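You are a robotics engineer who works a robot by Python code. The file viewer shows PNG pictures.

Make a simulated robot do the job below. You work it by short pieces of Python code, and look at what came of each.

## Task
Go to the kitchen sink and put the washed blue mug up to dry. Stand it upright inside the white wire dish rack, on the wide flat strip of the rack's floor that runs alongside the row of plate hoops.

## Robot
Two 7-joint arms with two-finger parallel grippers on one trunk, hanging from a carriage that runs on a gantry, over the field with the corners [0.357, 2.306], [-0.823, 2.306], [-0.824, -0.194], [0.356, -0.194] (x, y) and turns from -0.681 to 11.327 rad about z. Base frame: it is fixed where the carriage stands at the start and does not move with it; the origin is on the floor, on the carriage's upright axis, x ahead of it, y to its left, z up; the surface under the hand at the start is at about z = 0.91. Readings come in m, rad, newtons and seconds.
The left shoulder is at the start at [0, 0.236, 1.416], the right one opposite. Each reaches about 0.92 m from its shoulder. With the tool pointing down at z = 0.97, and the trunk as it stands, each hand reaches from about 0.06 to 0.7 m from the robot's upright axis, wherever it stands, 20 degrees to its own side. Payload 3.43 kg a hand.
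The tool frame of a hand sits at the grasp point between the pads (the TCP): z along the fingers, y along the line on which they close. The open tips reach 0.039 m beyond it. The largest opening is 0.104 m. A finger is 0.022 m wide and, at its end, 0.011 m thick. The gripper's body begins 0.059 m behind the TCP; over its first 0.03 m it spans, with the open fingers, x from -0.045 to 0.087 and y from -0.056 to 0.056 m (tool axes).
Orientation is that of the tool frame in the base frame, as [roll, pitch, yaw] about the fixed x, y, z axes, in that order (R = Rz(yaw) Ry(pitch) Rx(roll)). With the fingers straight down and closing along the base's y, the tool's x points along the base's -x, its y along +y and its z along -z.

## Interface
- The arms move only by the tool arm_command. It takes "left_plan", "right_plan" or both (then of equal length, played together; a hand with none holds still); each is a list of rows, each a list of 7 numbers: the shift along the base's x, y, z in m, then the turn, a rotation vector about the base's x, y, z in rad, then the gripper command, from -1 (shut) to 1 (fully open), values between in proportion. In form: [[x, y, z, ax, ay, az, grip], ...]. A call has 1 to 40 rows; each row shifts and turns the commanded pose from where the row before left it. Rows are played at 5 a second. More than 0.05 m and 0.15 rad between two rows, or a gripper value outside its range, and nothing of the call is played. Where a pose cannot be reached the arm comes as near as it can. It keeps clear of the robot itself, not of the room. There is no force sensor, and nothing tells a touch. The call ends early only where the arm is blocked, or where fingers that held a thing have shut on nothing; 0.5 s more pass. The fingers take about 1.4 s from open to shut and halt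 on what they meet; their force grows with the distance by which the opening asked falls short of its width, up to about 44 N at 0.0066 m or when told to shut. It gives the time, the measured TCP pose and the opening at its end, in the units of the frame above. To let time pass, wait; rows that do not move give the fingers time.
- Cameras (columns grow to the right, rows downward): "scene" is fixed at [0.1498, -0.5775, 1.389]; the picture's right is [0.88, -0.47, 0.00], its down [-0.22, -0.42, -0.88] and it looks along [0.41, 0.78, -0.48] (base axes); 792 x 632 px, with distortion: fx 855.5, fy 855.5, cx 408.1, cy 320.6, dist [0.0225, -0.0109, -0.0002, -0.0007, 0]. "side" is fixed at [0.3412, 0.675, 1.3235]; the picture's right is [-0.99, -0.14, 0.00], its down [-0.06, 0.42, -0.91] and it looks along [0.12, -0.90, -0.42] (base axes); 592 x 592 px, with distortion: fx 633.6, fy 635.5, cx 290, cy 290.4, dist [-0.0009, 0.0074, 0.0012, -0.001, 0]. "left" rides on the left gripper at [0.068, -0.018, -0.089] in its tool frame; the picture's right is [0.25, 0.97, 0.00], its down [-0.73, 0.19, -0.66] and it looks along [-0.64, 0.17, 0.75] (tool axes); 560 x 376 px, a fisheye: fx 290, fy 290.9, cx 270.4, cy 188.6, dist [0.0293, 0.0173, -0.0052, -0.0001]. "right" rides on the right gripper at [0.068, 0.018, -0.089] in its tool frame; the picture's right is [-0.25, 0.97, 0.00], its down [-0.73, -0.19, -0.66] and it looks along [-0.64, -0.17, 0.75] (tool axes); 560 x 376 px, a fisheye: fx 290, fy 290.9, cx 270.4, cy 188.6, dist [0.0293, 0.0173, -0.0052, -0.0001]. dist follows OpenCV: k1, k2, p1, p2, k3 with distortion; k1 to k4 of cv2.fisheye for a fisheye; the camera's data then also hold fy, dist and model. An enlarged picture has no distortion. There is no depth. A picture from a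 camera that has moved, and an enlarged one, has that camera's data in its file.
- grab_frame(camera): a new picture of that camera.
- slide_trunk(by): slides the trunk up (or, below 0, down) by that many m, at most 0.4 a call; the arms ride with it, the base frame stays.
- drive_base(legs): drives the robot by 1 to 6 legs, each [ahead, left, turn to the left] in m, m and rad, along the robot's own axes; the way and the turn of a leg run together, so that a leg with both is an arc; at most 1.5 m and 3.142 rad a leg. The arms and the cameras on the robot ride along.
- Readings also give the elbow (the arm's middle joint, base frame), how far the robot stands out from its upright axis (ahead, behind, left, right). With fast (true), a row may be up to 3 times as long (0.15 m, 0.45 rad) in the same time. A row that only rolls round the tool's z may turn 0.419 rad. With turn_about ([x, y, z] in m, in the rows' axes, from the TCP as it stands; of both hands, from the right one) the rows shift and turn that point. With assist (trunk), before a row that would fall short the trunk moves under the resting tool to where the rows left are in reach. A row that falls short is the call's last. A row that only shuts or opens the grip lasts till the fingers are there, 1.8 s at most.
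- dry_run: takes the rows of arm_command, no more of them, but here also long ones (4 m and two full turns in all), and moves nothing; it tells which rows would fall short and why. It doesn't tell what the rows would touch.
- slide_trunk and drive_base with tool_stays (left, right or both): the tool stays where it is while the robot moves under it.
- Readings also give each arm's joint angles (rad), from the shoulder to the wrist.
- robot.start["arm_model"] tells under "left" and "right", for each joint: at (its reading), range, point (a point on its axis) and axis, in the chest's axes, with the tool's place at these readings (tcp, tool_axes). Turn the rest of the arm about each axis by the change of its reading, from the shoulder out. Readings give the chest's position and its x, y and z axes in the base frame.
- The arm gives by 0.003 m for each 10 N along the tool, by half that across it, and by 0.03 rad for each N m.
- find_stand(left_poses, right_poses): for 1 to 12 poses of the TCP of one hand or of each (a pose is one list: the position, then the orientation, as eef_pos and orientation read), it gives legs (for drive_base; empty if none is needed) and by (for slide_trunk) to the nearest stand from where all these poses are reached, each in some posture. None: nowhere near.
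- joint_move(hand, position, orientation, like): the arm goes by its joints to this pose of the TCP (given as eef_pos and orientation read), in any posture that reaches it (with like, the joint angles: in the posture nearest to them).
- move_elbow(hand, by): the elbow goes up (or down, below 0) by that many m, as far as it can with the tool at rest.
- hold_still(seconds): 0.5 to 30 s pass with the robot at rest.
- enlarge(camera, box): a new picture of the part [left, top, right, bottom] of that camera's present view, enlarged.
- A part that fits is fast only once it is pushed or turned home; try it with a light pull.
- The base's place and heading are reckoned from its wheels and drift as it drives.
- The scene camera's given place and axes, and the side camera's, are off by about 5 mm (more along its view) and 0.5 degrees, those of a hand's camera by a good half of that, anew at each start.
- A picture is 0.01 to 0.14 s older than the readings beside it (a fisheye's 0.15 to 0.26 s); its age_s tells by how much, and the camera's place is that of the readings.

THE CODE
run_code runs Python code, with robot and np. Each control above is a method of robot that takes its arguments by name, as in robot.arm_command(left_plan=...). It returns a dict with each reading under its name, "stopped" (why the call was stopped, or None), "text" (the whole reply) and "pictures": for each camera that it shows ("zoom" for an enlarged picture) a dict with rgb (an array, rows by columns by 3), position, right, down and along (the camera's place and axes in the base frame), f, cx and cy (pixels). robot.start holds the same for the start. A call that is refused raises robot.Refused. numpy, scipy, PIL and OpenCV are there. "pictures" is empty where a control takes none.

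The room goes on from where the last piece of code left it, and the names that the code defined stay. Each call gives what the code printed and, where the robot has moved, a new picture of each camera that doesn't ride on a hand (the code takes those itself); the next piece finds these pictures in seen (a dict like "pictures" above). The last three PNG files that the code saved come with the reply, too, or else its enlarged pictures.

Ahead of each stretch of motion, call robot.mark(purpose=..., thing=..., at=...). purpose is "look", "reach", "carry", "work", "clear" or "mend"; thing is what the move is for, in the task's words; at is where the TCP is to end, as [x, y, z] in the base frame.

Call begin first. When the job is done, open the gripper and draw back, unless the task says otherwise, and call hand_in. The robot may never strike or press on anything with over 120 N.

Request:
begin()

```text
The code runs in /workdir/runs/start0.
t: 0.0
left_eef_pos: [0.4265, 0.2137, 1.1456]
left_orientation: [3.141, 0.0, -3.141]
left_gripper_width: 0.104
left_joint angles: [-0.054, -0.508, 1.492, 1.075, 1.847, 2.861, 1.901]
left_elbow: [0.0775, 0.2331, 1.2146]
right_eef_pos: [0.4381, -0.1898, 1.1693]
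right_orientation: [3.14, 0.0, -3.141]
right_gripper_width: 0.1041
right_joint angles: [-0.106, -0.469, 1.616, 0.915, 1.847, 2.861, 1.955]
right_elbow: [0.0886, -0.226, 1.2374]
trunk travel left (down, up): [-0.509, 0.131]
robot x, y, heading: [0.003, 0.0016, -0.002]
stands out: [0.497, 0.154, 0.311, 0.314]
chest position: [-0.0003, -0.0006, 1.4155]
chest axes: [[1.0, 0.0, 0.0], [0.0, 1.0, 0.0], [0.0, 0.0, 1.0]]
at 0 s; pictures: scene, side
```

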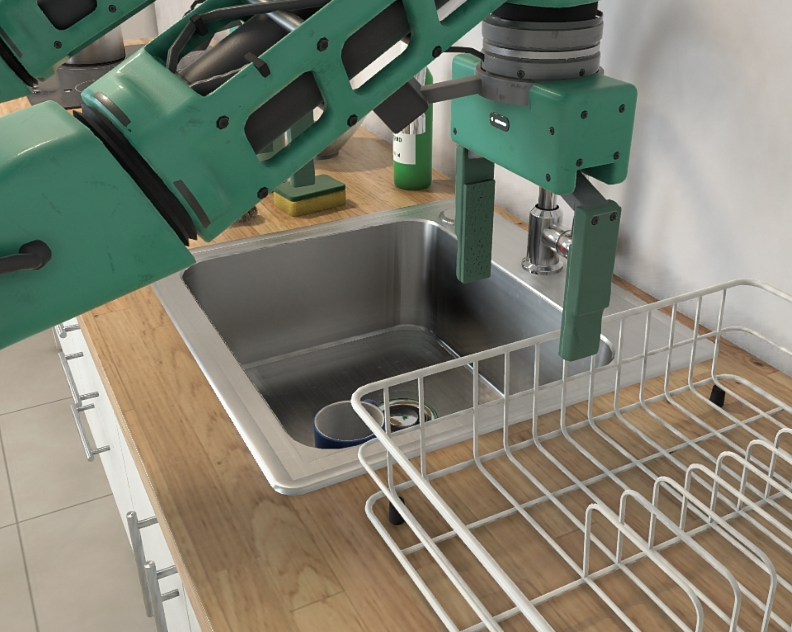

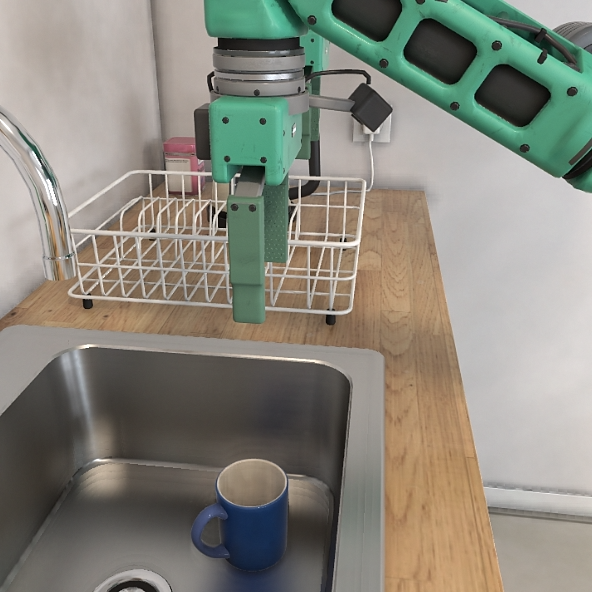

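```python
from PIL import Image
import cv2
print(robot.start.keys())
print(robot.start['arm_model'])
P={}
for c in ['left','right','scene','side']:
    r=robot.grab_frame(camera=c)
    P[c]=r['pictures'][c]
    print(c,{k:v for k,v in P[c].items() if k!='rgb'})
for c in ['left','right']:
    Image.fromarray(P[c]['rgb']).resize((1120,752),Image.LANCZOS).save(c+'.png')
```

```text
dict_keys(['stopped', 'text', 't', 'left_eef_pos', 'left_orientation', 'left_gripper_width', 'left_joint angles', 'left_elbow', 'right_eef_pos', 'right_orientation', 'right_gripper_width', 'right_joint angles', 'right_elbow', 'trunk travel left (down, up)', 'robot x, y, heading', 'stands out', 'chest position', 'chest axes', 'pictures', 'arm_model'])
{'left': {'at': [-0.05445, -0.50807, 1.49295, 1.0753, 1.84691, 2.8599, 1.90136], 'range': [[-1.8675, 1.8675], [-1.15192, 2.16421], [-0.45379, 1.65806], [0.03491, 2.56563], [-2.86234, 2.86234], [-2.86234, 2.86234], [-3.00197, 3.00197]], 'point': [[0.0, 0.2359, 0.1028], [0.0, 0.2359, 0.0], [-0.0786, 0.2402, -0.1412], [0.0767, 0.2317, -0.1994], [0.2005, 0.225, -0.1759], [0.4262, 0.2127, -0.0555], [0.4262, 0.2127, -0.1255]], 'axis': [[0.0, 0.0, 1.0], [-0.0543, -0.9985, 0.0], [-0.0543, -0.9985, 0.0], [-0.0543, -0.9985, 0.0], [-0.8813, 0.048, -0.4701], [-0.819, 0.281, 0.5002], [0.0, 0.0, 1.0]], 'slides': [False, False, False, False, False, False, False], 'tcp': [0.4262, 0.2127, -0.27], 'tool_axes': [[-1.0, 0.0, 0.0], [0.0, 1.0, 0.0], [0.0, 0.0, -1.0]]}, 'right': {'at': [-0.10699, -0.46914, 1.6153, 0.91403, 1.84691, 2.86007, 1.95407], 'range': [[-1.8675, 1.8675], [-1.15192, 2.16421], [-0.45379, 1.65806], [0.03491, 2.56563], [-2.86234, 2.86234], [-2.86234, 2.86234], [-3.00197, 3.00197]], 'point': [[0.0, -0.2359, 0.1028], [0.0, -0.2359, 0.0], [-0.0727, -0.2437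, -0.1442], [0.0892, -0.2263, -0.1766], [0.2125, -0.2131, -0.1531], [0.4372, -0.189, -0.0327], [0.4372, -0.189, -0.1027]], 'axis': [[0.0, 0.0, -1.0], [0.1068, -0.9943, 0.0], [0.1068, -0.9943, 0.0], [0.1068, -0.9943, 0.0], [0.8775, 0.0943, 0.4702], [0.8032, 0.3237, -0.5001], [0.0001, 0.0, -1.0]], 'slides': [False, False, False, False, False, False, False], 'tcp': [0.4372, -0.1889, -0.2472], 'tool_axes': [[-1.0, 0.0001, -0.0001], [0.0001, 1.0, 0.0], [0.0001, 0.0, -1.0]]}}
left {'position': array([0.3584, 0.1926, 1.2332]), 'right': array([-2.544e-01,  9.671e-01, -2.000e-04]), 'down': array([0.7294, 0.192 , 0.6567]), 'along': array([ 0.6351,  0.167 , -0.7542]), 'f': 290.0, 'cx': 270.4, 'cy': 188.6, 'fy': 290.9, 'dist': array([ 0.0293,  0.0173, -0.0052, -0.0001]), 'model': 'fisheye', 'age_s': 0.179}
right {'position': array([ 0.3691, -0.1721,  1.256 ]), 'right': array([ 2.527e-01,  9.676e-01, -6.000e-04]), 'down': array([ 0.7291, -0.1901,  0.6576]), 'along': array([ 0.6361, -0.1666, -0.7534]), 'f': 290.0, 'cx': 270.4, 'cy': 188.6, 'fy': 290.9, 'dist': array([ 0.0293,  0.0173, -0.0052, -0.0001]), 'model': 'fisheye', 'age_s': 0.215}
scene {'position': array([ 0.1498, -0.5775,  1.389 ]), 'right': array([ 0.8846, -0.4663,  0.    ]), 'down': array([-0.2237, -0.4242, -0.8775]), 'along': array([ 0.4092,  0.7762, -0.4796]), 'f': 855.5, 'cx': 408.1, 'cy': 320.6, 'fy': 855.5, 'dist': array([ 0.0225, -0.0109, -0.0002, -0.0007,  0.    ]), 'model': 'radial', 'age_s': 0.07}
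side {'position': array([0.3412, 0.675 , 1.3235]), 'right': array([-0.9908, -0.1354,  0.    ]), 'down': array([-0.0574,  0.4196, -0.9059]), 'along': array([ 0.1227, -0.8975, -0.4235]), 'f': 633.6, 'cx': 290.0, 'cy': 290.4, 'fy': 635.5, 'dist': array([-0.0009,  0.0074,  0.0012, -0.001 ,  0.    ]), 'model': 'radial', 'age_s': 0.112}
at 0 s; pictures: left.png, right.png
```

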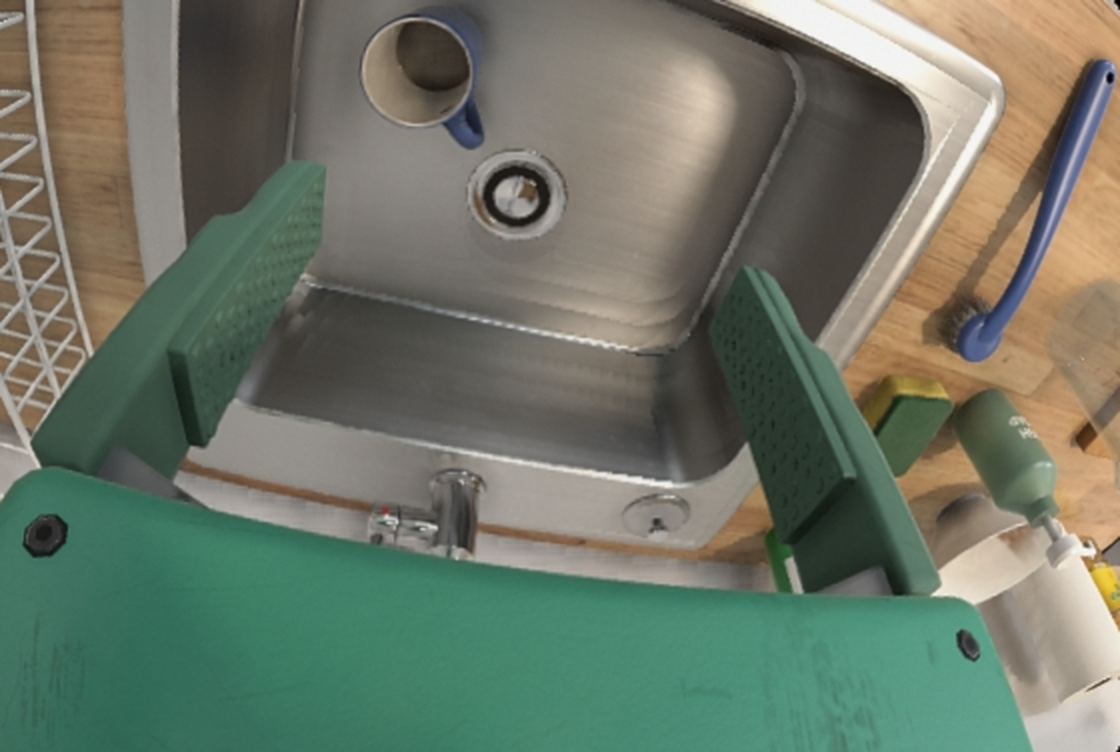

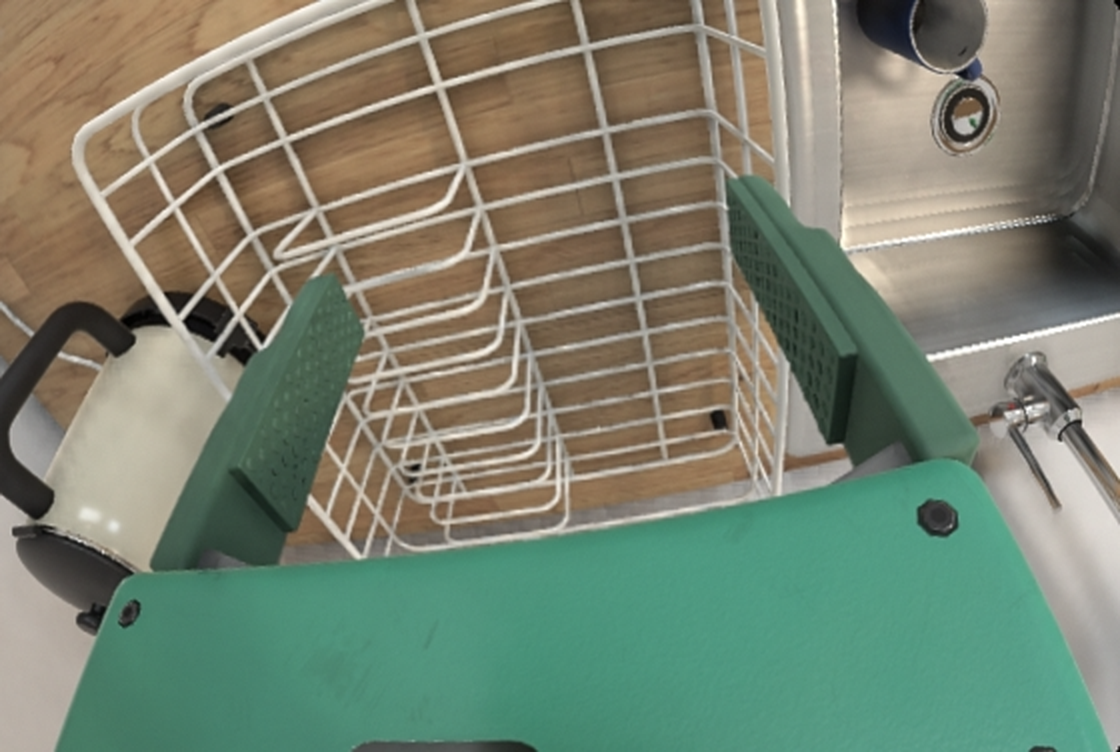

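```python
def ray(p,u,v):
    K=np.array([[p['f'],0,p['cx']],[0,p.get('fy',p['f']),p['cy']],[0,0,1.]])
    pt=np.array([[[u,v]]],float)
    m=p.get('model')
    if m=='fisheye': n=cv2.fisheye.undistortPoints(pt,K,np.array(p['dist']))[0,0]
    elif m=='radial': n=cv2.undistortPoints(pt,K,np.array(p['dist']))[0,0]
    else: n=np.array([(u-K[0,2])/K[0,0],(v-K[1,2])/K[1,1]])
    d=n[0]*np.array(p['right'])+n[1]*np.array(p['down'])+np.array(p['along'])
    return np.array(p['position']),d/np.linalg.norm(d)
def proj(p,X):
    X=np.atleast_2d(X)-np.array(p['position'])
    c=np.stack([X@np.array(p['right']),X@np.array(p['down']),X@np.array(p['along'])],1)
    K=np.array([[p['f'],0,p['cx']],[0,p.get('fy',p['f']),p['cy']],[0,0,1.]])
    m=p.get('model')
    if m=='fisheye': return cv2.fisheye.projectPoints(c[None].astype(float),np.zeros(3),np.zeros(3),K,np.array(p['dist']))[0][0]
    if m=='radial': return cv2.projectPoints(c,np.zeros(3),np.zeros(3),K,np.array(p['dist']))[0][:,0]
    return np.stack([c[:,0]/c[:,2]*K[0,0]+K[0,2],c[:,1]/c[:,2]*K[1,1]+K[1,2]],1)
def onz(p,u,v,z):
    o,d=ray(p,u,v); return o+d*(z-o[2])/d[2]
def tri(*obs):
    A=np.zeros((3,3));b=np.zeros(3);R=[ray(*o) for o in obs]
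    for o,d in R:
        M=np.eye(3)-np.outer(d,d);A+=M;b+=M@o
    X=np.linalg.solve(A,b)
    return X,[round(float(np.linalg.norm(np.cross(X-o,d))),4) for o,d in R]
Z={}
for n,c,b in [('side','side',[170,440,310,580]),('left','left',[160,0,260,100]),('scene','scene',[295,370,425,480])]:
    Z[n]=robot.enlarge(camera=c,box=b)['pictures']['zoom']
    print({k:v for k,v in Z[n].items() if k!='rgb'},Z[n]['rgb'].shape)
    Image.fromarray(Z[n]['rgb']).save('z'+n+'.png')
```

```text
{'position': array([0.3412, 0.675 , 1.3235]), 'right': array([-0.9908, -0.1354,  0.    ]), 'down': array([-0.0574,  0.4196, -0.9059]), 'along': array([ 0.1227, -0.8975, -0.4235]), 'f': 2680.4, 'cx': 507.0, 'cy': -628.9, 'age_s': 0.112} (592, 592, 3)
{'position': array([0.3584, 0.1926, 1.2332]), 'right': array([-2.544e-01,  9.671e-01, -2.000e-04]), 'down': array([0.7294, 0.192 , 0.6567]), 'along': array([ 0.6351,  0.167 , -0.7542]), 'f': 1194.9, 'cx': 576.4, 'cy': 934.5, 'age_s': 0.179} (560, 560, 3)
{'position': array([ 0.1498, -0.5775,  1.389 ]), 'right': array([ 0.8846, -0.4663,  0.    ]), 'down': array([-0.2237, -0.4242, -0.8775]), 'along': array([ 0.4092,  0.7762, -0.4796]), 'f': 4918.5, 'cx': 672.3, 'cy': -283.8, 'age_s': 0.07} (632, 792, 3)
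at 0 s; pictures: zside.png, zleft.png, zscene.png
```

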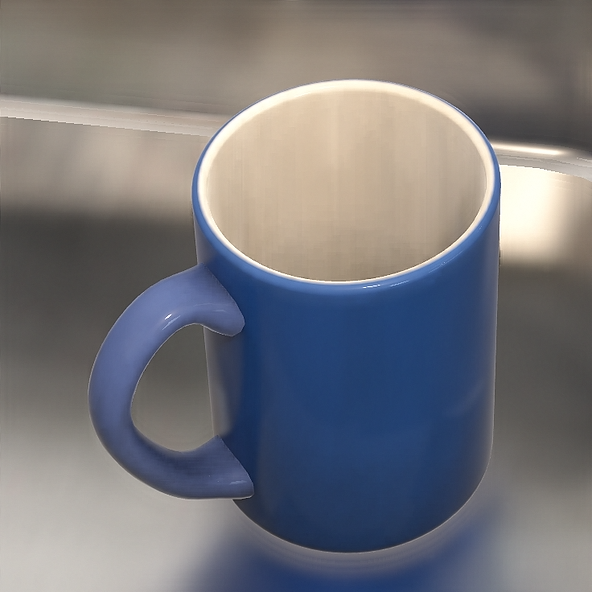

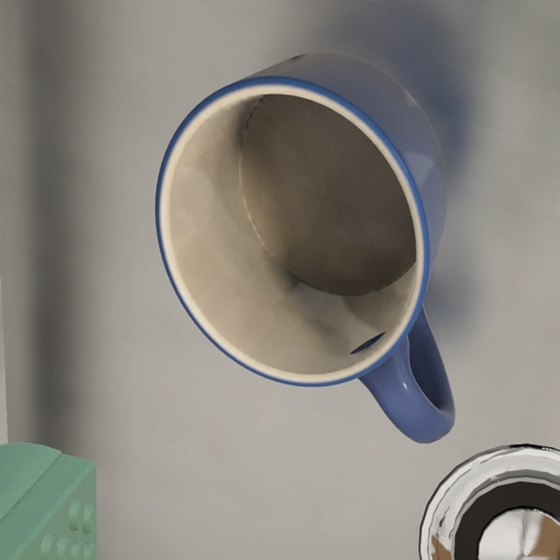

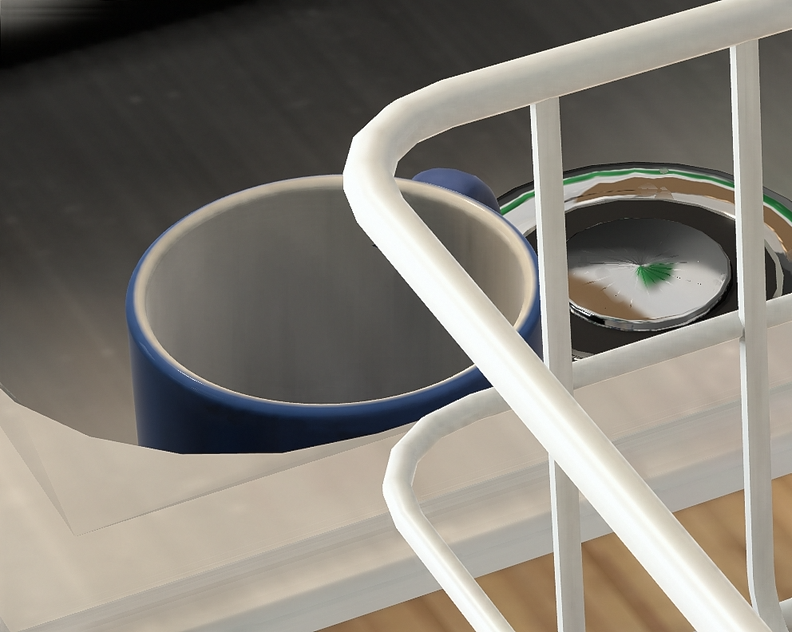

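```python
from scipy.optimize import least_squares
rim={'side':[(192,200),(350,79),(500,180),(340,288),(240,112),(450,105),(230,258),(450,255)],
'left':[(155,210),(272,76),(431,255),(315,387),(200,102),(370,117),(200,333),(400,345)],
'scene':[(126,305),(330,174),(540,285),(330,415),(200,205),(190,380)]}
def res(x,names):
    return np.array([np.linalg.norm(onz(Z[n],u,v,x[2])[:2]-x[:2])-x[3] for n in names for u,v in rim[n]])
for names in [['side','left','scene'],['side','left'],['left','scene'],['side','scene']]:
    s=least_squares(res,[.4,.1,.85,.04],args=(names,));print(names,s.x.round(4),np.abs(s.fun).max().round(4))
s=least_squares(res,[.4,.1,.85,.04],args=(['side','left','scene'],)); mug=s.x
print('handle',tri((Z['side'],92,385),(Z['left'],440,435)))
for zb in [.72,.73,.74,.75,.76]:
    print(zb,[ (np.linalg.norm(onz(Z['side'],u,v,zb)[:2]-mug[:2])).round(4) for u,v in [(350,552),(440,524),(280,538)]])
for n,c,b in [('rs','scene',[340,270,792,632]),('rside','side',[55,150,385,340]),('rr','right',[180,0,420,270])]:
    Z[n]=robot.enlarge(camera=c,box=b)['pictures']['zoom']
    print({k:v for k,v in Z[n].items() if k!='rgb'},Z[n]['rgb'].shape)
    Image.fromarray(Z[n]['rgb']).save('z'+n+'.png')
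```

```text
['side', 'left', 'scene'] [0.4551 0.1386 0.8375 0.0399] 0.0065
['side', 'left'] [0.4577 0.1305 0.8265 0.0407] 0.0017
['left', 'scene'] [0.4521 0.1334 0.844  0.0392] 0.0007
['side', 'scene'] [0.4561 0.1423 0.8372 0.0396] 0.0009
handle (array([0.51339186, 0.1825041 , 0.79695556]), [0.0025, 0.0025])
0.72 [np.float64(0.0194), np.float64(0.0237), np.float64(0.0266)]
0.73 [np.float64(0.028), np.float64(0.0288), np.float64(0.0315)]
0.74 [np.float64(0.0367), np.float64(0.0354), np.float64(0.0379)]
0.75 [np.float64(0.0454), np.float64(0.0429), np.float64(0.0452)]
0.76 [np.float64(0.0541), np.float64(0.0508), np.float64(0.053)]
{'position': array([ 0.1498, -0.5775,  1.389 ]), 'right': array([ 0.8846, -0.4663,  0.    ]), 'down': array([-0.2237, -0.4242, -0.8775]), 'along': array([ 0.4092,  0.7762, -0.4796]), 'f': 1498.1, 'cx': 120.5, 'cy': 88.4, 'age_s': 0.07} (632, 792, 3)
{'position': array([0.3412, 0.675 , 1.3235]), 'right': array([-0.9908, -0.1354,  0.    ]), 'down': array([-0.0574,  0.4196, -0.9059]), 'along': array([ 0.1227, -0.8975, -0.4235]), 'f': 1136.9, 'cx': 421.2, 'cy': 377.3, 'age_s': 0.112} (592, 592, 3)
{'position': array([ 0.3691, -0.1721,  1.256 ]), 'right': array([ 2.527e-01,  9.676e-01, -6.000e-04]), 'down': array([ 0.7291, -0.1901,  0.6576]), 'along': array([ 0.6361, -0.1666, -0.7534]), 'f': 495.0, 'cx': 210.0, 'cy': 405.2, 'age_s': 0.215} (560, 560, 3)
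at 0 s; pictures: zrs.png, zrside.png, zrr.png
```

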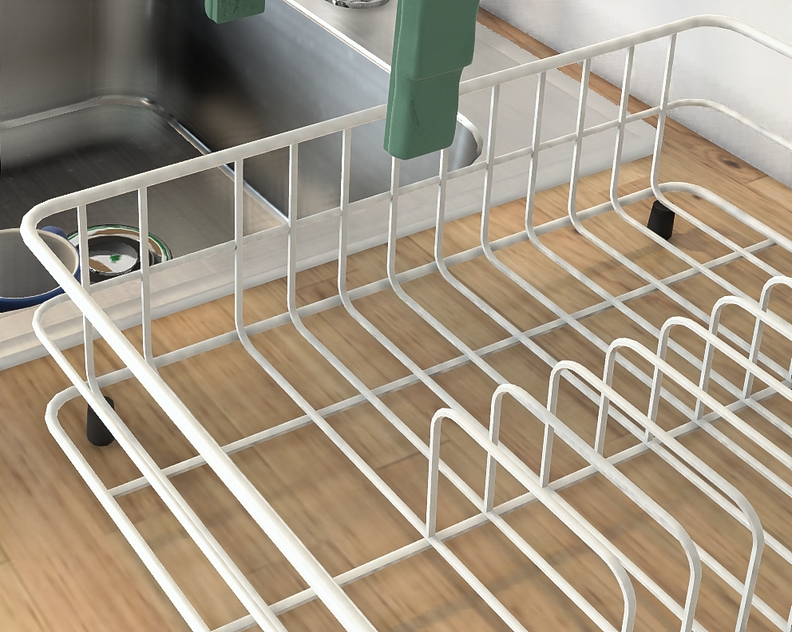

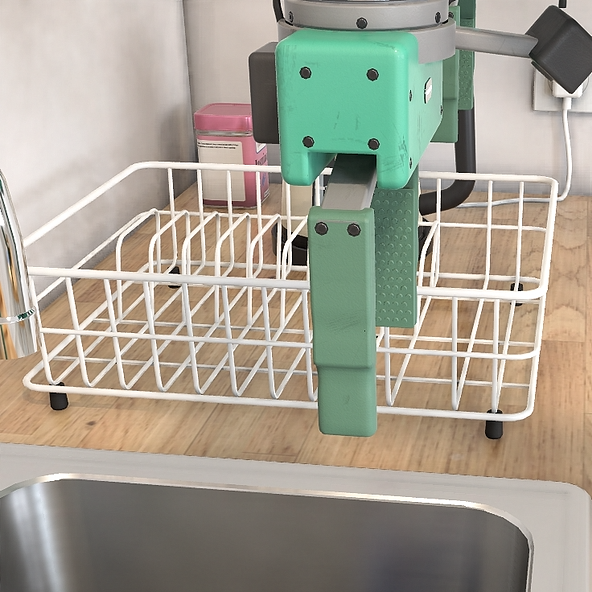

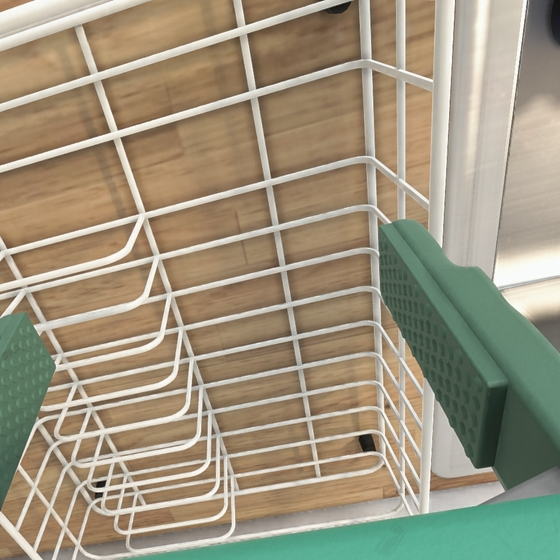

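```python
rs,rr,rsd=Z['rs'],Z['rr'],Z['rside']
for n,a,b in [('hoop1',(430,538),(143,214)),('hoop2',(489,513),(157,256)),('hoop3',(545,488),(170,294)),('m1',(312,414),(269,183)),('m2',(366,395),(276,228)),('m3',(421,375),(283,268)),('m4',(472,355),(289,304)),('m0',(205,458),(254,93))]:
    X,e=tri((rs,*a),(rr,*b));print(n,X.round(4),e)
print('foot near',tri((rs,100,440),(rsd,494,434),(rr,338,6)))
print('foot far',tri((rs,660,233),(rsd,59,405),(rr,367,447)))
zf=0.935
for n,pts in {'mid':[(245,31),(254,93),(269,183),(276,228),(283,268),(289,304),(295,337),(300,367),(305,394),(309,419),(312,441),(315,462)],'edge':[(367,63),(371,160),(374,252),(378,350),(383,455)],'hoops':[(143,214),(157,256),(170,294),(182,328),(193,359),(203,386),(227,455),(236,492)]}.items():
    print(n,[onz(rr,*p,zf)[:2].round(3).tolist() for p in pts])
print('rim corner near',tri((rs,30,222),(rsd,542,293)))
print('rim wire a',tri((rs,82,196),(rsd,497,295)),tri((rs,142,180),(rsd,455,293)), tri((rs,238,152),(rsd,385,289)))
print('rim w/ rr',tri((rs,142,180),(rr,441,88)),tri((rs,238,152),(rr,437,214)))
# sink
sd=P['side'];sc=P['scene']
print('sink side',[onz(sd,*p,.912).round(3).tolist() for p in [(352,385),(337,580),(330,363),(90,345),(55,357),(0,412)]])
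print('sink scene',[onz(sc,*p,.912).round(3).tolist() for p in [(183,275),(290,435),(200,262),(420,220),(610,345)]])
print('tap base',tri((sc,541,266),(P['left'],229,243),(P['right'],513,186)))
Image.fromarray(P['scene']['rgb']).resize((1584,1264),Image.LANCZOS).save('scene.png')
Image.fromarray(P['side']['rgb']).resize((1184,1184),Image.LANCZOS).save('side.png')
```

```text
hoop1 [ 0.4692 -0.2424  0.9383] [0.0009, 0.0009]
hoop2 [ 0.4985 -0.2429  0.9388] [0.0004, 0.0004]
hoop3 [ 0.5278 -0.2431  0.9395] [0.0, 0.0]
m1 [ 0.4685 -0.161   0.9416] [0.0023, 0.0023]
m2 [ 0.4969 -0.1617  0.9419] [0.002, 0.002]
m3 [ 0.5263 -0.1622  0.942 ] [0.0009, 0.0009]
m4 [ 0.5548 -0.1626  0.943 ] [0.0002, 0.0002]
m0 [ 0.4183 -0.159   0.9358] [0.0057, 0.0057]
foot near (array([ 0.3932938 , -0.10535791,  0.9113738 ]), [0.0049, 0.0026, 0.007])
foot far (array([ 0.74461129, -0.10597808,  0.91485013]), [0.0051, 0.0032, 0.0065])
mid [[0.395, -0.16], [0.424, -0.161], [0.473, -0.162], [0.502, -0.162], [0.531, -0.162], [0.56, -0.162], [0.589, -0.162], [0.619, -0.163], [0.648, -0.162], [0.678, -0.163], [0.706, -0.163], [0.735, -0.164]]
edge [[0.425, -0.1], [0.475, -0.1], [0.535, -0.101], [0.618, -0.101], [0.742, -0.101]]
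hoops [[0.471, -0.244], [0.5, -0.244], [0.53, -0.244], [0.56, -0.244], [0.589, -0.244], [0.618, -0.243], [0.705, -0.243], [0.76, -0.247]]
rim corner near (array([ 0.36070094, -0.09153441,  1.03473344]), [0.0021, 0.0021])
rim wire a (array([ 0.39099999, -0.08269743,  1.03439183]), [0.0007, 0.0007]) (array([ 0.4208452 , -0.08299597,  1.0341581 ]), [0.0005, 0.0005]) (array([ 0.47124412, -0.08277013,  1.03455872]), [0.0002, 0.0002])
rim w/ rr (array([ 0.41768632, -0.0970187 ,  1.04350307]), [0.0036, 0.0036]) (array([ 0.46444699, -0.09821171,  1.04576036]), [0.0027, 0.0027])
sink side [[0.354, 0.05, 0.912], [0.353, 0.322, 0.912], [0.383, 0.005, 0.912], [0.694, 0.003, 0.912], [0.725, 0.037, 0.912], [0.731, 0.154, 0.912]]
sink scene [[0.358, 0.437, 0.912], [0.355, 0.049, 0.912], [0.388, 0.467, 0.912], [0.717, 0.461, 0.912], [0.728, 0.041, 0.912]]
tap base (array([0.76861115, 0.22231145, 0.91757715]), [0.0071, 0.003, 0.0081])
at 0 s; pictures: scene.png, side.png
```

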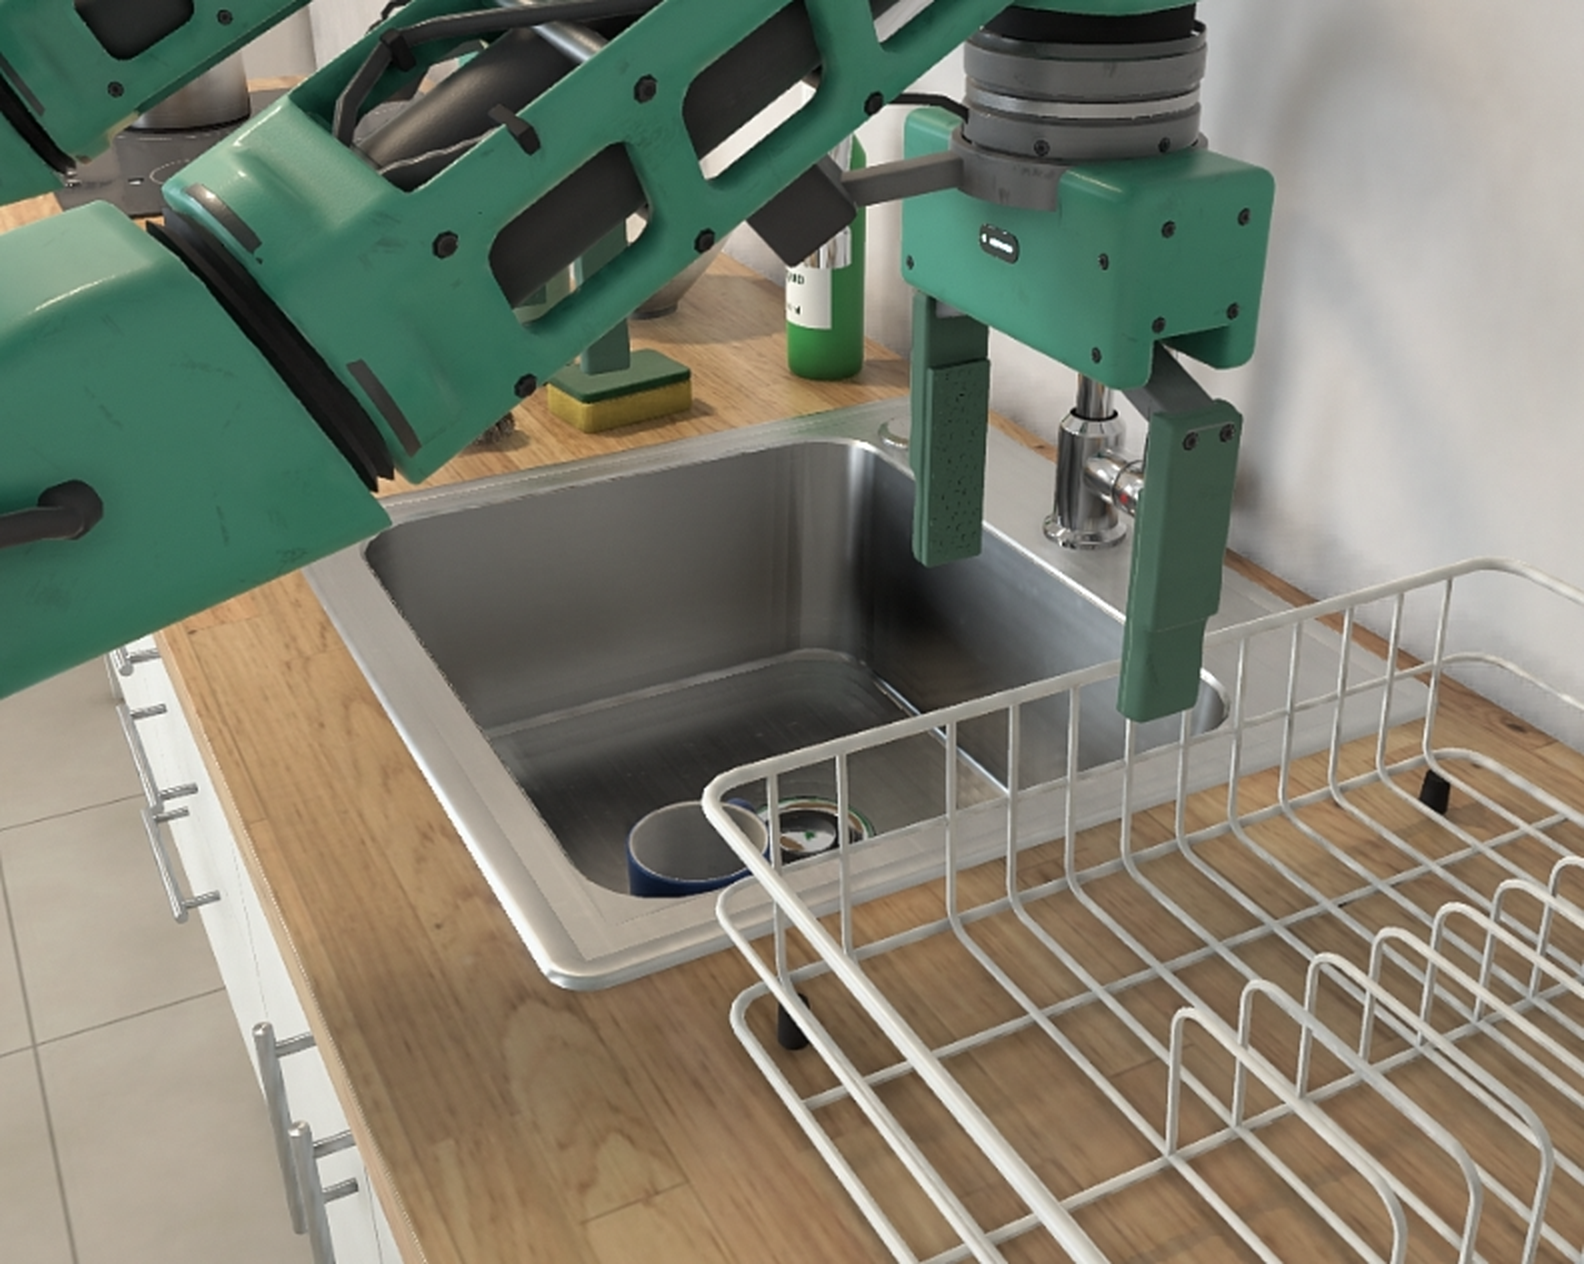

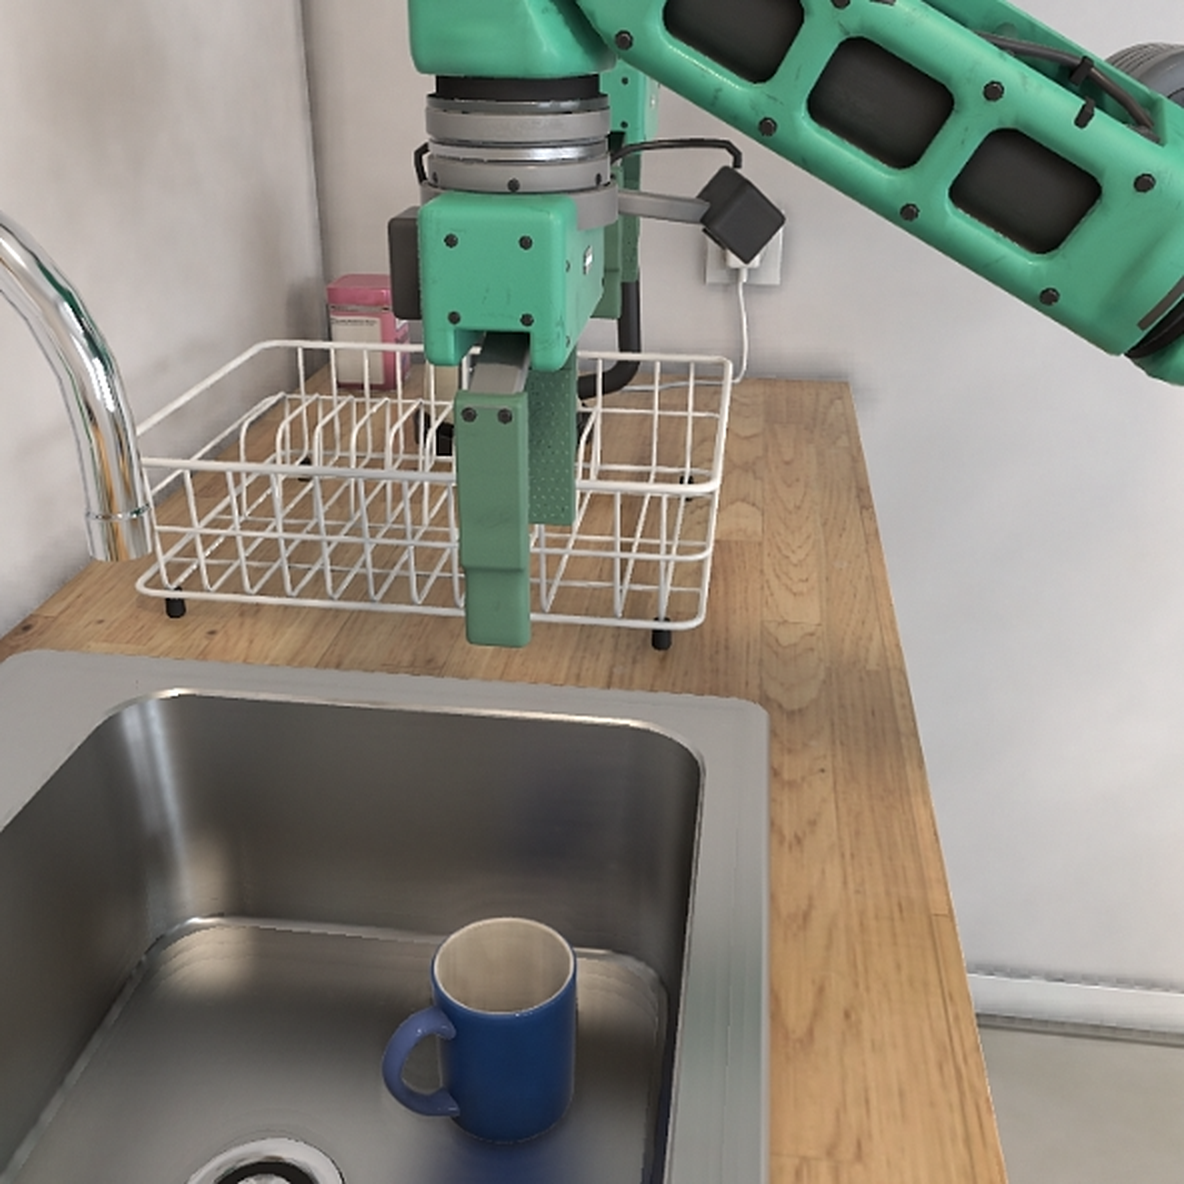

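```python
print('spout',tri((sd,60,278),(sc,411,132)))
print('hoop top',tri((rs,445,413),(rr,120,258)))
Z['right']=robot.enlarge(camera='right',box=[420,0,510,80])['pictures']['zoom']
Image.fromarray(Z['right']['rgb']).save('zright.png')
L0=np.array(robot.start['left_eef_pos']);R0=np.array(robot.start['right_eef_pos'])
g=np.array([.454,.135,.822]);pl=np.array([.56,-.171,1.025]);a=np.radians(40)
def rows(p0):
    return [[*(np.array([g[0],g[1],1.0])-p0),0,0,a,1],[0,0,g[2]-1.0,0,0,0,1],[0,0,1.16-g[2],0,0,0,1],[pl[0]-g[0],pl[1]-g[1],0,0,0,-a,1],[0,0,pl[2]-1.16,0,0,0,1]]
z4=[[0,0,0,0,0,0,1]]*4
print(robot.dry_run(right_plan=rows(R0),left_plan=[[-.1,.17,0,0,0,0,1]]+z4)['text'])
print(robot.dry_run(left_plan=rows(L0),right_plan=[[-.12,-.15,0,0,0,0,1]]+z4)['text'])
poses=[[*g,np.pi,0,-np.pi+a],[*pl,np.pi,0,-np.pi],[pl[0],pl[1],1.16,np.pi,0,-np.pi],[g[0],g[1],1.16,np.pi,0,-np.pi+a]]
print(robot.find_stand(right_poses=poses)['text'])
print(robot.find_stand(left_poses=poses)['text'])
```

```text
spout (array([0.58543986, 0.24202308, 1.11853569]), [0.0001, 0.0001])
hoop top (array([ 0.46512076, -0.24609976,  1.00857356]), [0.0013, 0.0013])
every row is in reach
left hand would fall short: row 1, 2, 3, 5 (row 1: joint 7 at its end (1 is at the shoulder); short by 0.006 m and 0.017 rad; the last pose is in reach with the trunk moved by -0.1 m; with assist the robot looks for a place from which the rows are in reach)
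right hand would fall short: row 1, 2, 3, 4, 5 (row 1: joint 3, 6 at its end (1 is at the shoulder); short by 0.154 m and 0.0 rad; the last pose is in reach with the trunk moved by 0.05 m; with assist the robot looks for a place from which the rows are in reach)
legs: [[0.15, 0.075, 0.0]]
by: 0.0
legs: [[0.0752, -0.1938, 0.0]]
by: 0.0
at 0 s; pictures: scene, side, zright.png
```

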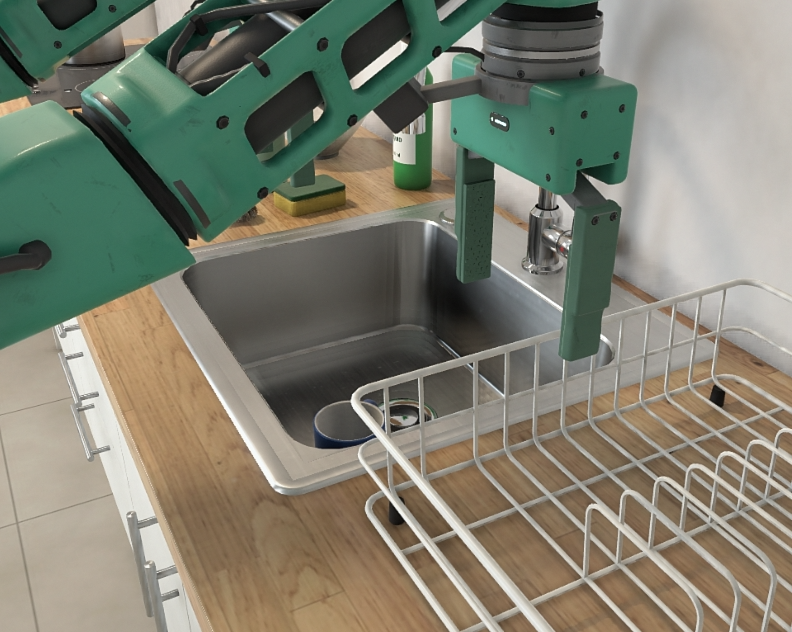

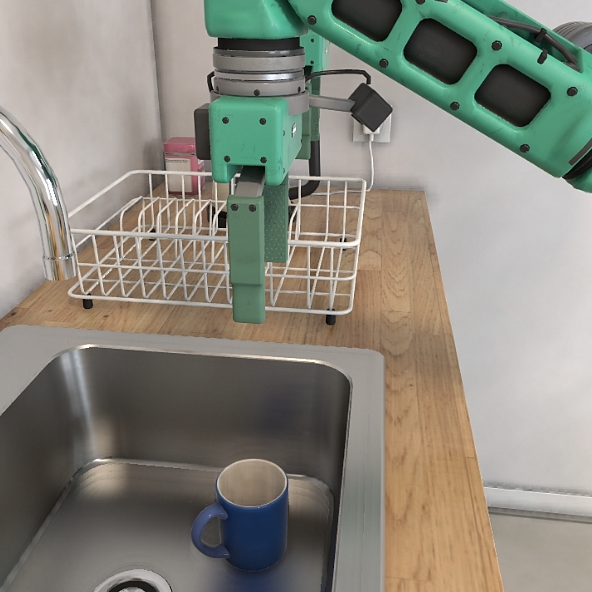

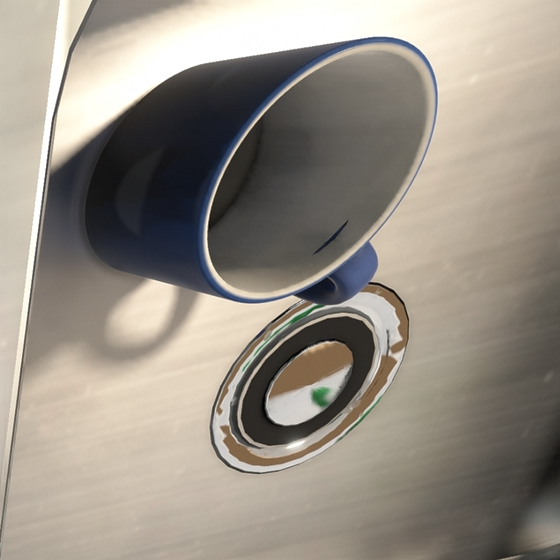

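```python
rim['right']=[(196,245),(250,303),(385,37),(438,100),(290,80),(225,160),(400,200),(335,270)]
for names in [['left','right'],['left','right','scene'],['left','right','scene','side']]:
    s=least_squares(res,[.4,.1,.85,.04],args=(names,));print(names,s.x.round(4),np.abs(s.fun).max().round(4))
# handle direction, from left cam
c=least_squares(res,[.4,.1,.85,.04],args=(['left','right'],)).x
for p,z in [((385,365),c[2]-.018),((415,418),c[2]-.02)]:
    h=onz(Z['left'],*p,z);print(h.round(4),np.degrees(np.arctan2(h[1]-c[1],h[0]-c[0])))
g=np.array([.47,.15,.805])
print(robot.dry_run(right_plan=rows(R0),left_plan=[[-.1,.17,0,0,0,0,1]]+z4)['text'])
from scipy.interpolate import PchipInterpolator
def path(W,n,grip,knots=None):
    # W: waypoints [x,y,z,yaw]; smooth curve with eased speed -> rows
    W=np.array(W,float)
    d=np.r_[0,np.cumsum(np.linalg.norm(np.diff(W[:,:3],axis=0),axis=1)+1e-6)];d/=d[-1]
    f=PchipInterpolator(d,W)
    t=(np.arange(n)+.5)/n; v=np.minimum(1,np.minimum(t,1-t)/.25); s=np.r_[0,np.cumsum(v)];s/=s[-1]
    Q=f(s);D=np.diff(Q,axis=0)
    G=np.broadcast_to(grip,(n,))
    return [[*map(float,r[:3]),0.,0.,float(r[3]),float(gg)] for r,gg in zip(D,G)],Q
rp,Q=path([[*R0,0],[.445,-.03,1.15,a*.45],[.452,.10,1.06,a*.9],[.453,.134,.93,a]],18,1)
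lp,QL=path([[*L0,0],[L0[0]-.1,L0[1]+.17,L0[2],0]],10,1); lp+= [[0,0,0,0,0,0,1]]*8
print(Q.round(3),np.linalg.norm(np.array(rp)[:,:3],axis=1).max())
print(robot.dry_run(right_plan=rp,left_plan=lp)['text'])
```

```text
['left', 'right'] [0.459  0.1307 0.8283 0.0401] 0.0038
['left', 'right', 'scene'] [0.455  0.1298 0.8415 0.0396] 0.011
['left', 'right', 'scene', 'side'] [0.4572 0.1351 0.8345 0.0402] 0.0111
[0.4885 0.1611 0.8103] 45.866782388656986
[0.5034 0.1735 0.8083] 43.93911661662007
right hand would fall short: row 2 (row 2: the arm is stretched; short by 0.037 m and 0.0 rad; another posture of the arm reaches the last pose; with assist the robot looks for a place from which the rows are in reach)
[[ 0.438 -0.19   1.169  0.   ]
 [ 0.438 -0.186  1.169  0.007]
 [ 0.439 -0.174  1.169  0.029]
 [ 0.44  -0.154  1.168  0.065]
 [ 0.441 -0.127  1.166  0.115]
 [ 0.442 -0.094  1.162  0.181]
 [ 0.443 -0.062  1.157  0.246]
 [ 0.445 -0.031  1.15   0.312]
 [ 0.447  0.     1.14   0.384]
 [ 0.448  0.033  1.123  0.463]
 [ 0.45   0.063  1.102  0.538]
 [ 0.451  0.087  1.079  0.599]
 [ 0.452  0.103  1.054  0.635]
 [ 0.452  0.115  1.026  0.66 ]
 [ 0.453  0.126  0.995  0.681]
 [ 0.453  0.131  0.967  0.692]
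 [ 0.453  0.133  0.947  0.697]
 [ 0.453  0.134  0.934  0.698]
 [ 0.453  0.134  0.93   0.698]] 0.0367486689204116
every row is in reach
at 0 s; pictures: scene, side
```

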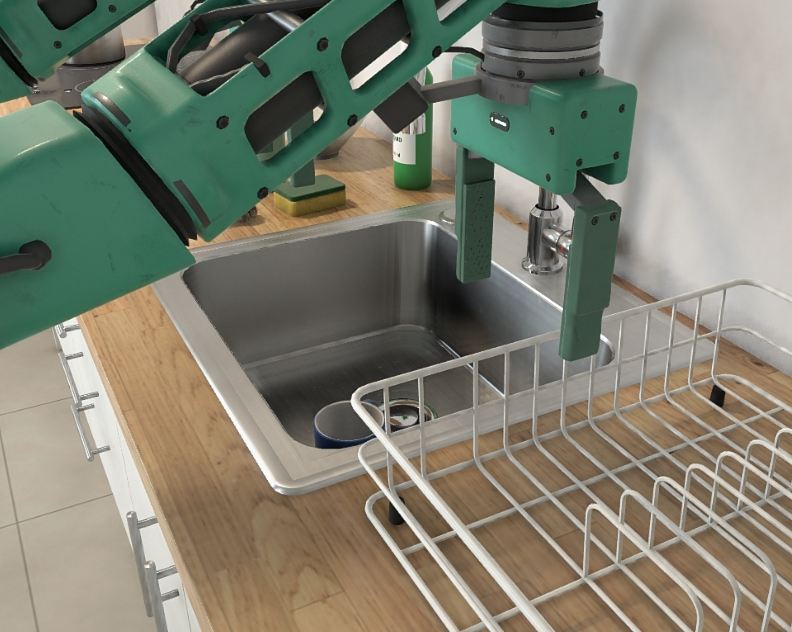

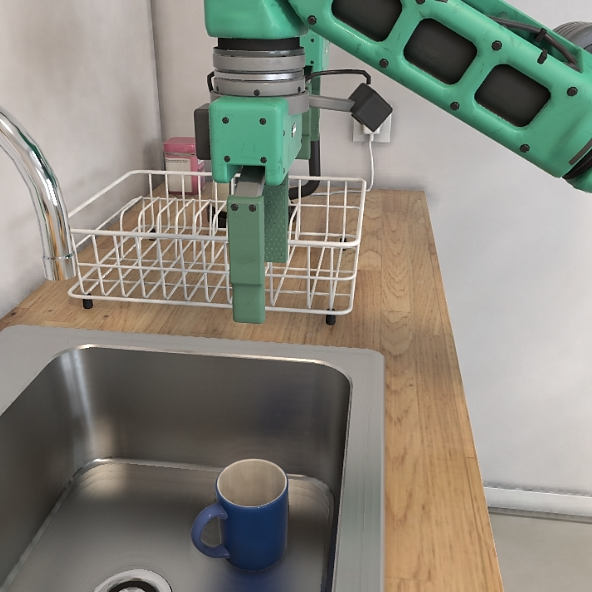

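```python
from scipy.spatial.transform import Rotation as Rot
a=np.radians(43)
robot.mark(purpose='reach',thing='blue mug',at=[.455,.134,.825])
r=robot.drive_base(legs=[[0,.16,0]]);print(r['text'])
R1=np.array(r['right_eef_pos'])
if r['stopped'] is None:
    rp,Q=path([[*R1,0],[.447,.055,1.135,a*.45],[.453,.12,1.04,a*.9],[.455,.134,.925,a]],13,1)
    d=robot.dry_run(right_plan=rp)['text'];print(d)
    if 'every row' in d:
        r=robot.arm_command(right_plan=rp);print(r['text'])
        H=robot.grab_frame(camera='right')['pictures']['right']
        Image.fromarray(H['rgb']).resize((1120,752),Image.LANCZOS).save('right.png')
```

```text
t: 1.6
left_eef_pos: [0.4268, 0.374, 1.1456]
left_orientation: [3.141, 0.0, 3.141]
left_gripper_width: 0.104
left_joint angles: [-0.054, -0.508, 1.492, 1.075, 1.847, 2.861, 1.901]
left_elbow: [0.0768, 0.3933, 1.2128]
right_eef_pos: [0.4363, -0.0284, 1.167]
right_orientation: [3.14, 0.0, 3.141]
right_gripper_width: 0.1041
right_joint angles: [-0.106, -0.469, 1.616, 0.915, 1.847, 2.861, 1.955]
right_elbow: [0.0888, -0.0642, 1.2388]
trunk travel left (down, up): [-0.509, 0.131]
robot x, y, heading: [-0.0014, 0.164, -0.004]
stands out: [0.497, 0.154, 0.311, 0.314]
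chest position: [-0.0004, 0.1626, 1.4151]
chest axes: [[1.0, -0.0018, 0.0], [0.0018, 1.0, 0.0001], [0.0, -0.0001, 1.0]]
every row is in reach
t: 4.7
left_eef_pos: [0.4268, 0.3735, 1.1464]
left_orientation: [3.141, 0.0, 3.141]
left_gripper_width: 0.104
left_joint angles: [-0.054, -0.508, 1.491, 1.077, 1.848, 2.859, 1.902]
left_elbow: [0.0768, 0.3933, 1.2128]
right_eef_pos: [0.4553, 0.1352, 0.9272]
right_orientation: [3.14, 0.001, -2.389]
right_gripper_width: 0.1041
right_joint angles: [-0.429, -0.08, 0.819, 0.883, 2.492, 1.981, 2.166]
right_elbow: [0.1136, -0.0233, 1.1623]
right joints allow a turn about the tool's z of: [0.873, -5.236]
trunk travel left (down, up): [-0.509, 0.131]
robot x, y, heading: [0.003, 0.1628, -0.003]
stands out: [0.511, 0.153, 0.311, 0.33]
chest position: [-0.0004, 0.1631, 1.4155]
chest axes: [[1.0, -0.0018, 0.0], [0.0018, 1.0, 0.0], [0.0, 0.0, 1.0]]
at 5 s; pictures: scene, side, right.png
```

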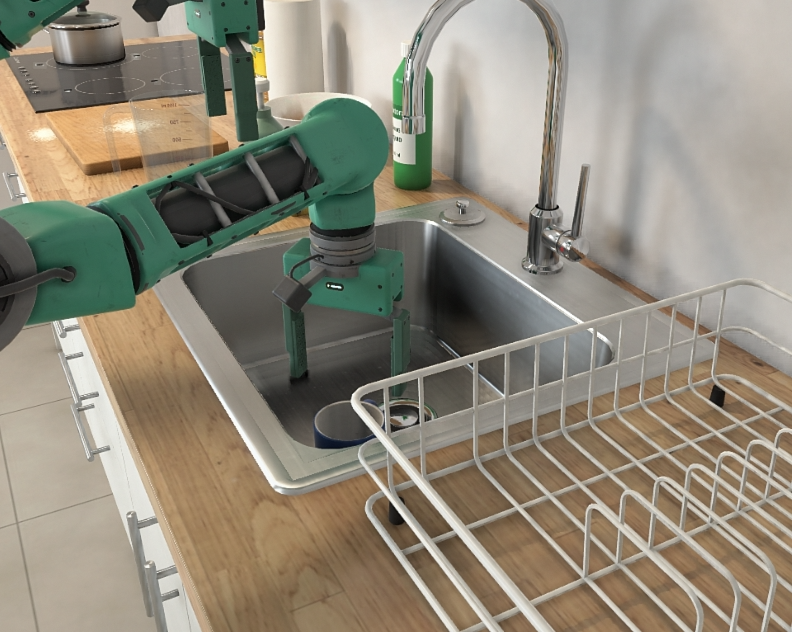

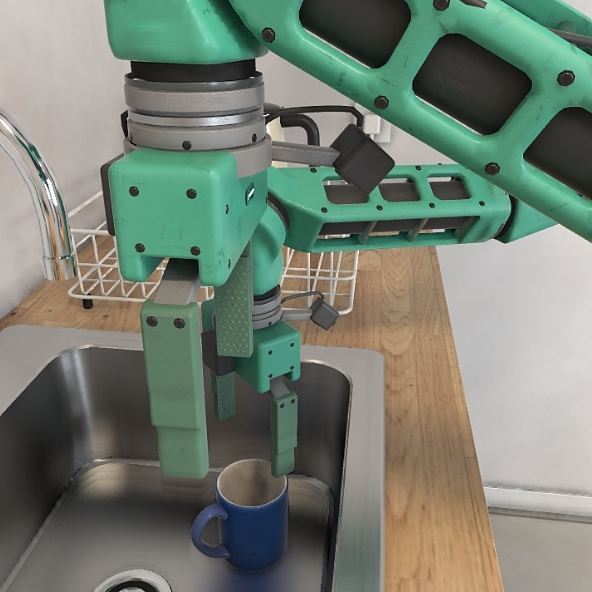

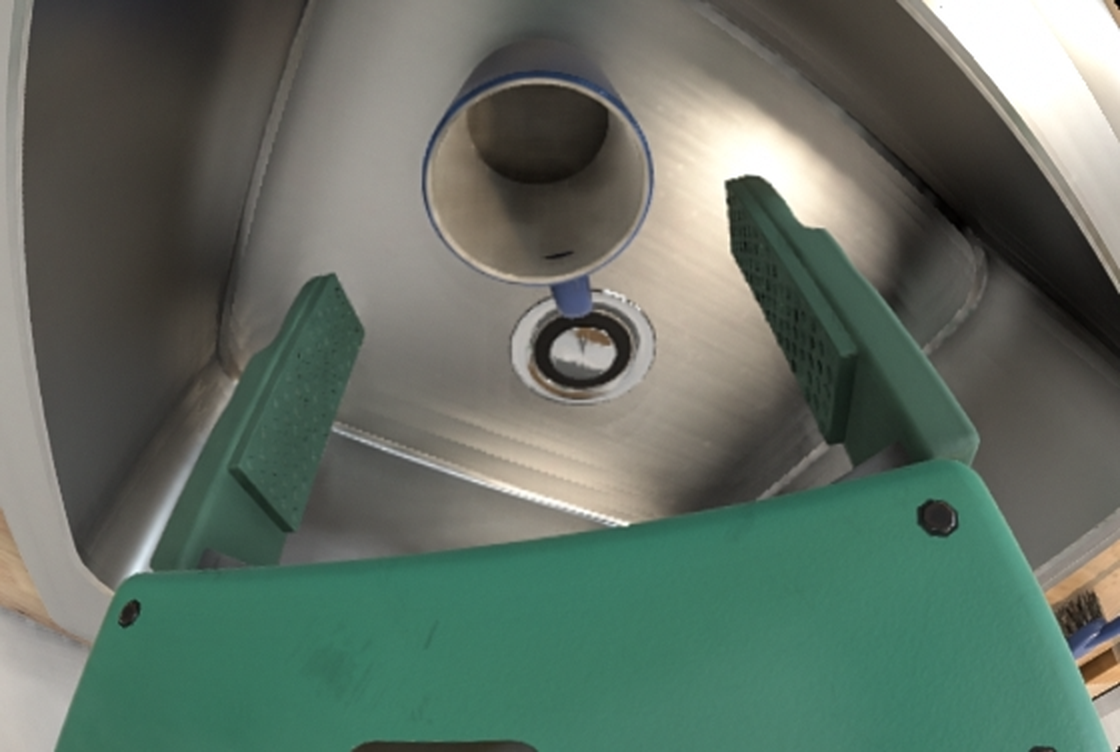

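```python
Z['h']=robot.enlarge(camera='right',box=[150,0,390,200])['pictures']['zoom']
Image.fromarray(Z['h']['rgb']).resize((1120,1120*Z['h']['rgb'].shape[0]//Z['h']['rgb'].shape[1]),Image.LANCZOS).save('zh.png')
print({k:v for k,v in Z['h'].items() if k!='rgb'},Z['h']['rgb'].shape)
Z['H']=H
rim['H']=[(u/2-.25,v/2-.25) for u,v in [(422,180),(540,70),(654,178),(540,286),(455,102),(620,102),(455,252),(622,250)]]
for names in [['H','right'],['H','scene'],['H','side'],['H','left']]:
    s=least_squares(res,[.4,.1,.85,.04],args=(names,));print(names,s.x.round(4),np.abs(s.fun).max().round(4))
for rad in [.039,.04,.041]:
    s=least_squares(lambda x:res([*x,rad],['H']),[.45,.13,.84]);print(rad,s.x.round(4),np.abs(s.fun).max().round(4))
Z['s2']=robot.enlarge(camera='side',box=[170,380,370,580])['pictures']['zoom'];Image.fromarray(Z['s2']['rgb']).save('zs2.png')
Z['c2']=robot.enlarge(camera='scene',box=[260,310,450,460])['pictures']['zoom'];Image.fromarray(Z['c2']['rgb']).save('zc2.png')
def toolpts(r,pts):
    R=Rot.from_euler('xyz',r['right_orientation']).as_matrix()
    return np.array(r['right_eef_pos'])+np.array(pts)@R.T
tips=toolpts(r,[[.011,.052,.039],[-.011,.052,.039],[.011,-.052,.039],[-.011,-.052,.039]])
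for n in ['h','s2','c2']: print(n,proj(Z[n],tips).round(0)*(2 if n=='h' else 1))
```

```text
{'position': array([0.3934, 0.0999, 1.0147]), 'right': array([-0.4767,  0.8791,  0.0019]), 'down': array([0.6641, 0.3586, 0.656 ]), 'along': array([ 0.576 ,  0.3139, -0.7548]), 'f': 555.1, 'cx': 280.8, 'cy': 487.6, 'age_s': 0.22} (560, 560, 3)
['H', 'right'] [0.3637 0.0241 1.0485 0.072 ] 0.0182
['H', 'scene'] [0.4534 0.1331 0.8438 0.0378] 0.0034
['H', 'side'] [0.459  0.1349 0.8305 0.0396] 0.0021
['H', 'left'] [0.4546 0.1328 0.8403 0.0384] 0.0027
0.039 [0.4593 0.1347 0.8318] 0.0006
0.04 [0.461  0.1356 0.8271] 0.0006
0.041 [0.4627 0.1365 0.8225] 0.0006
h [[990. 562.]
 [992. 730.]
 [162. 764.]
 [236. 896.]]
s2 [[352. 246.]
 [299. 271.]
 [197. 100.]
 [148. 120.]]
c2 [[174. 301.]
 [209. 258.]
 [551. 375.]
 [580. 329.]]
at 5 s; pictures: zh.png, zs2.png, zc2.png
```

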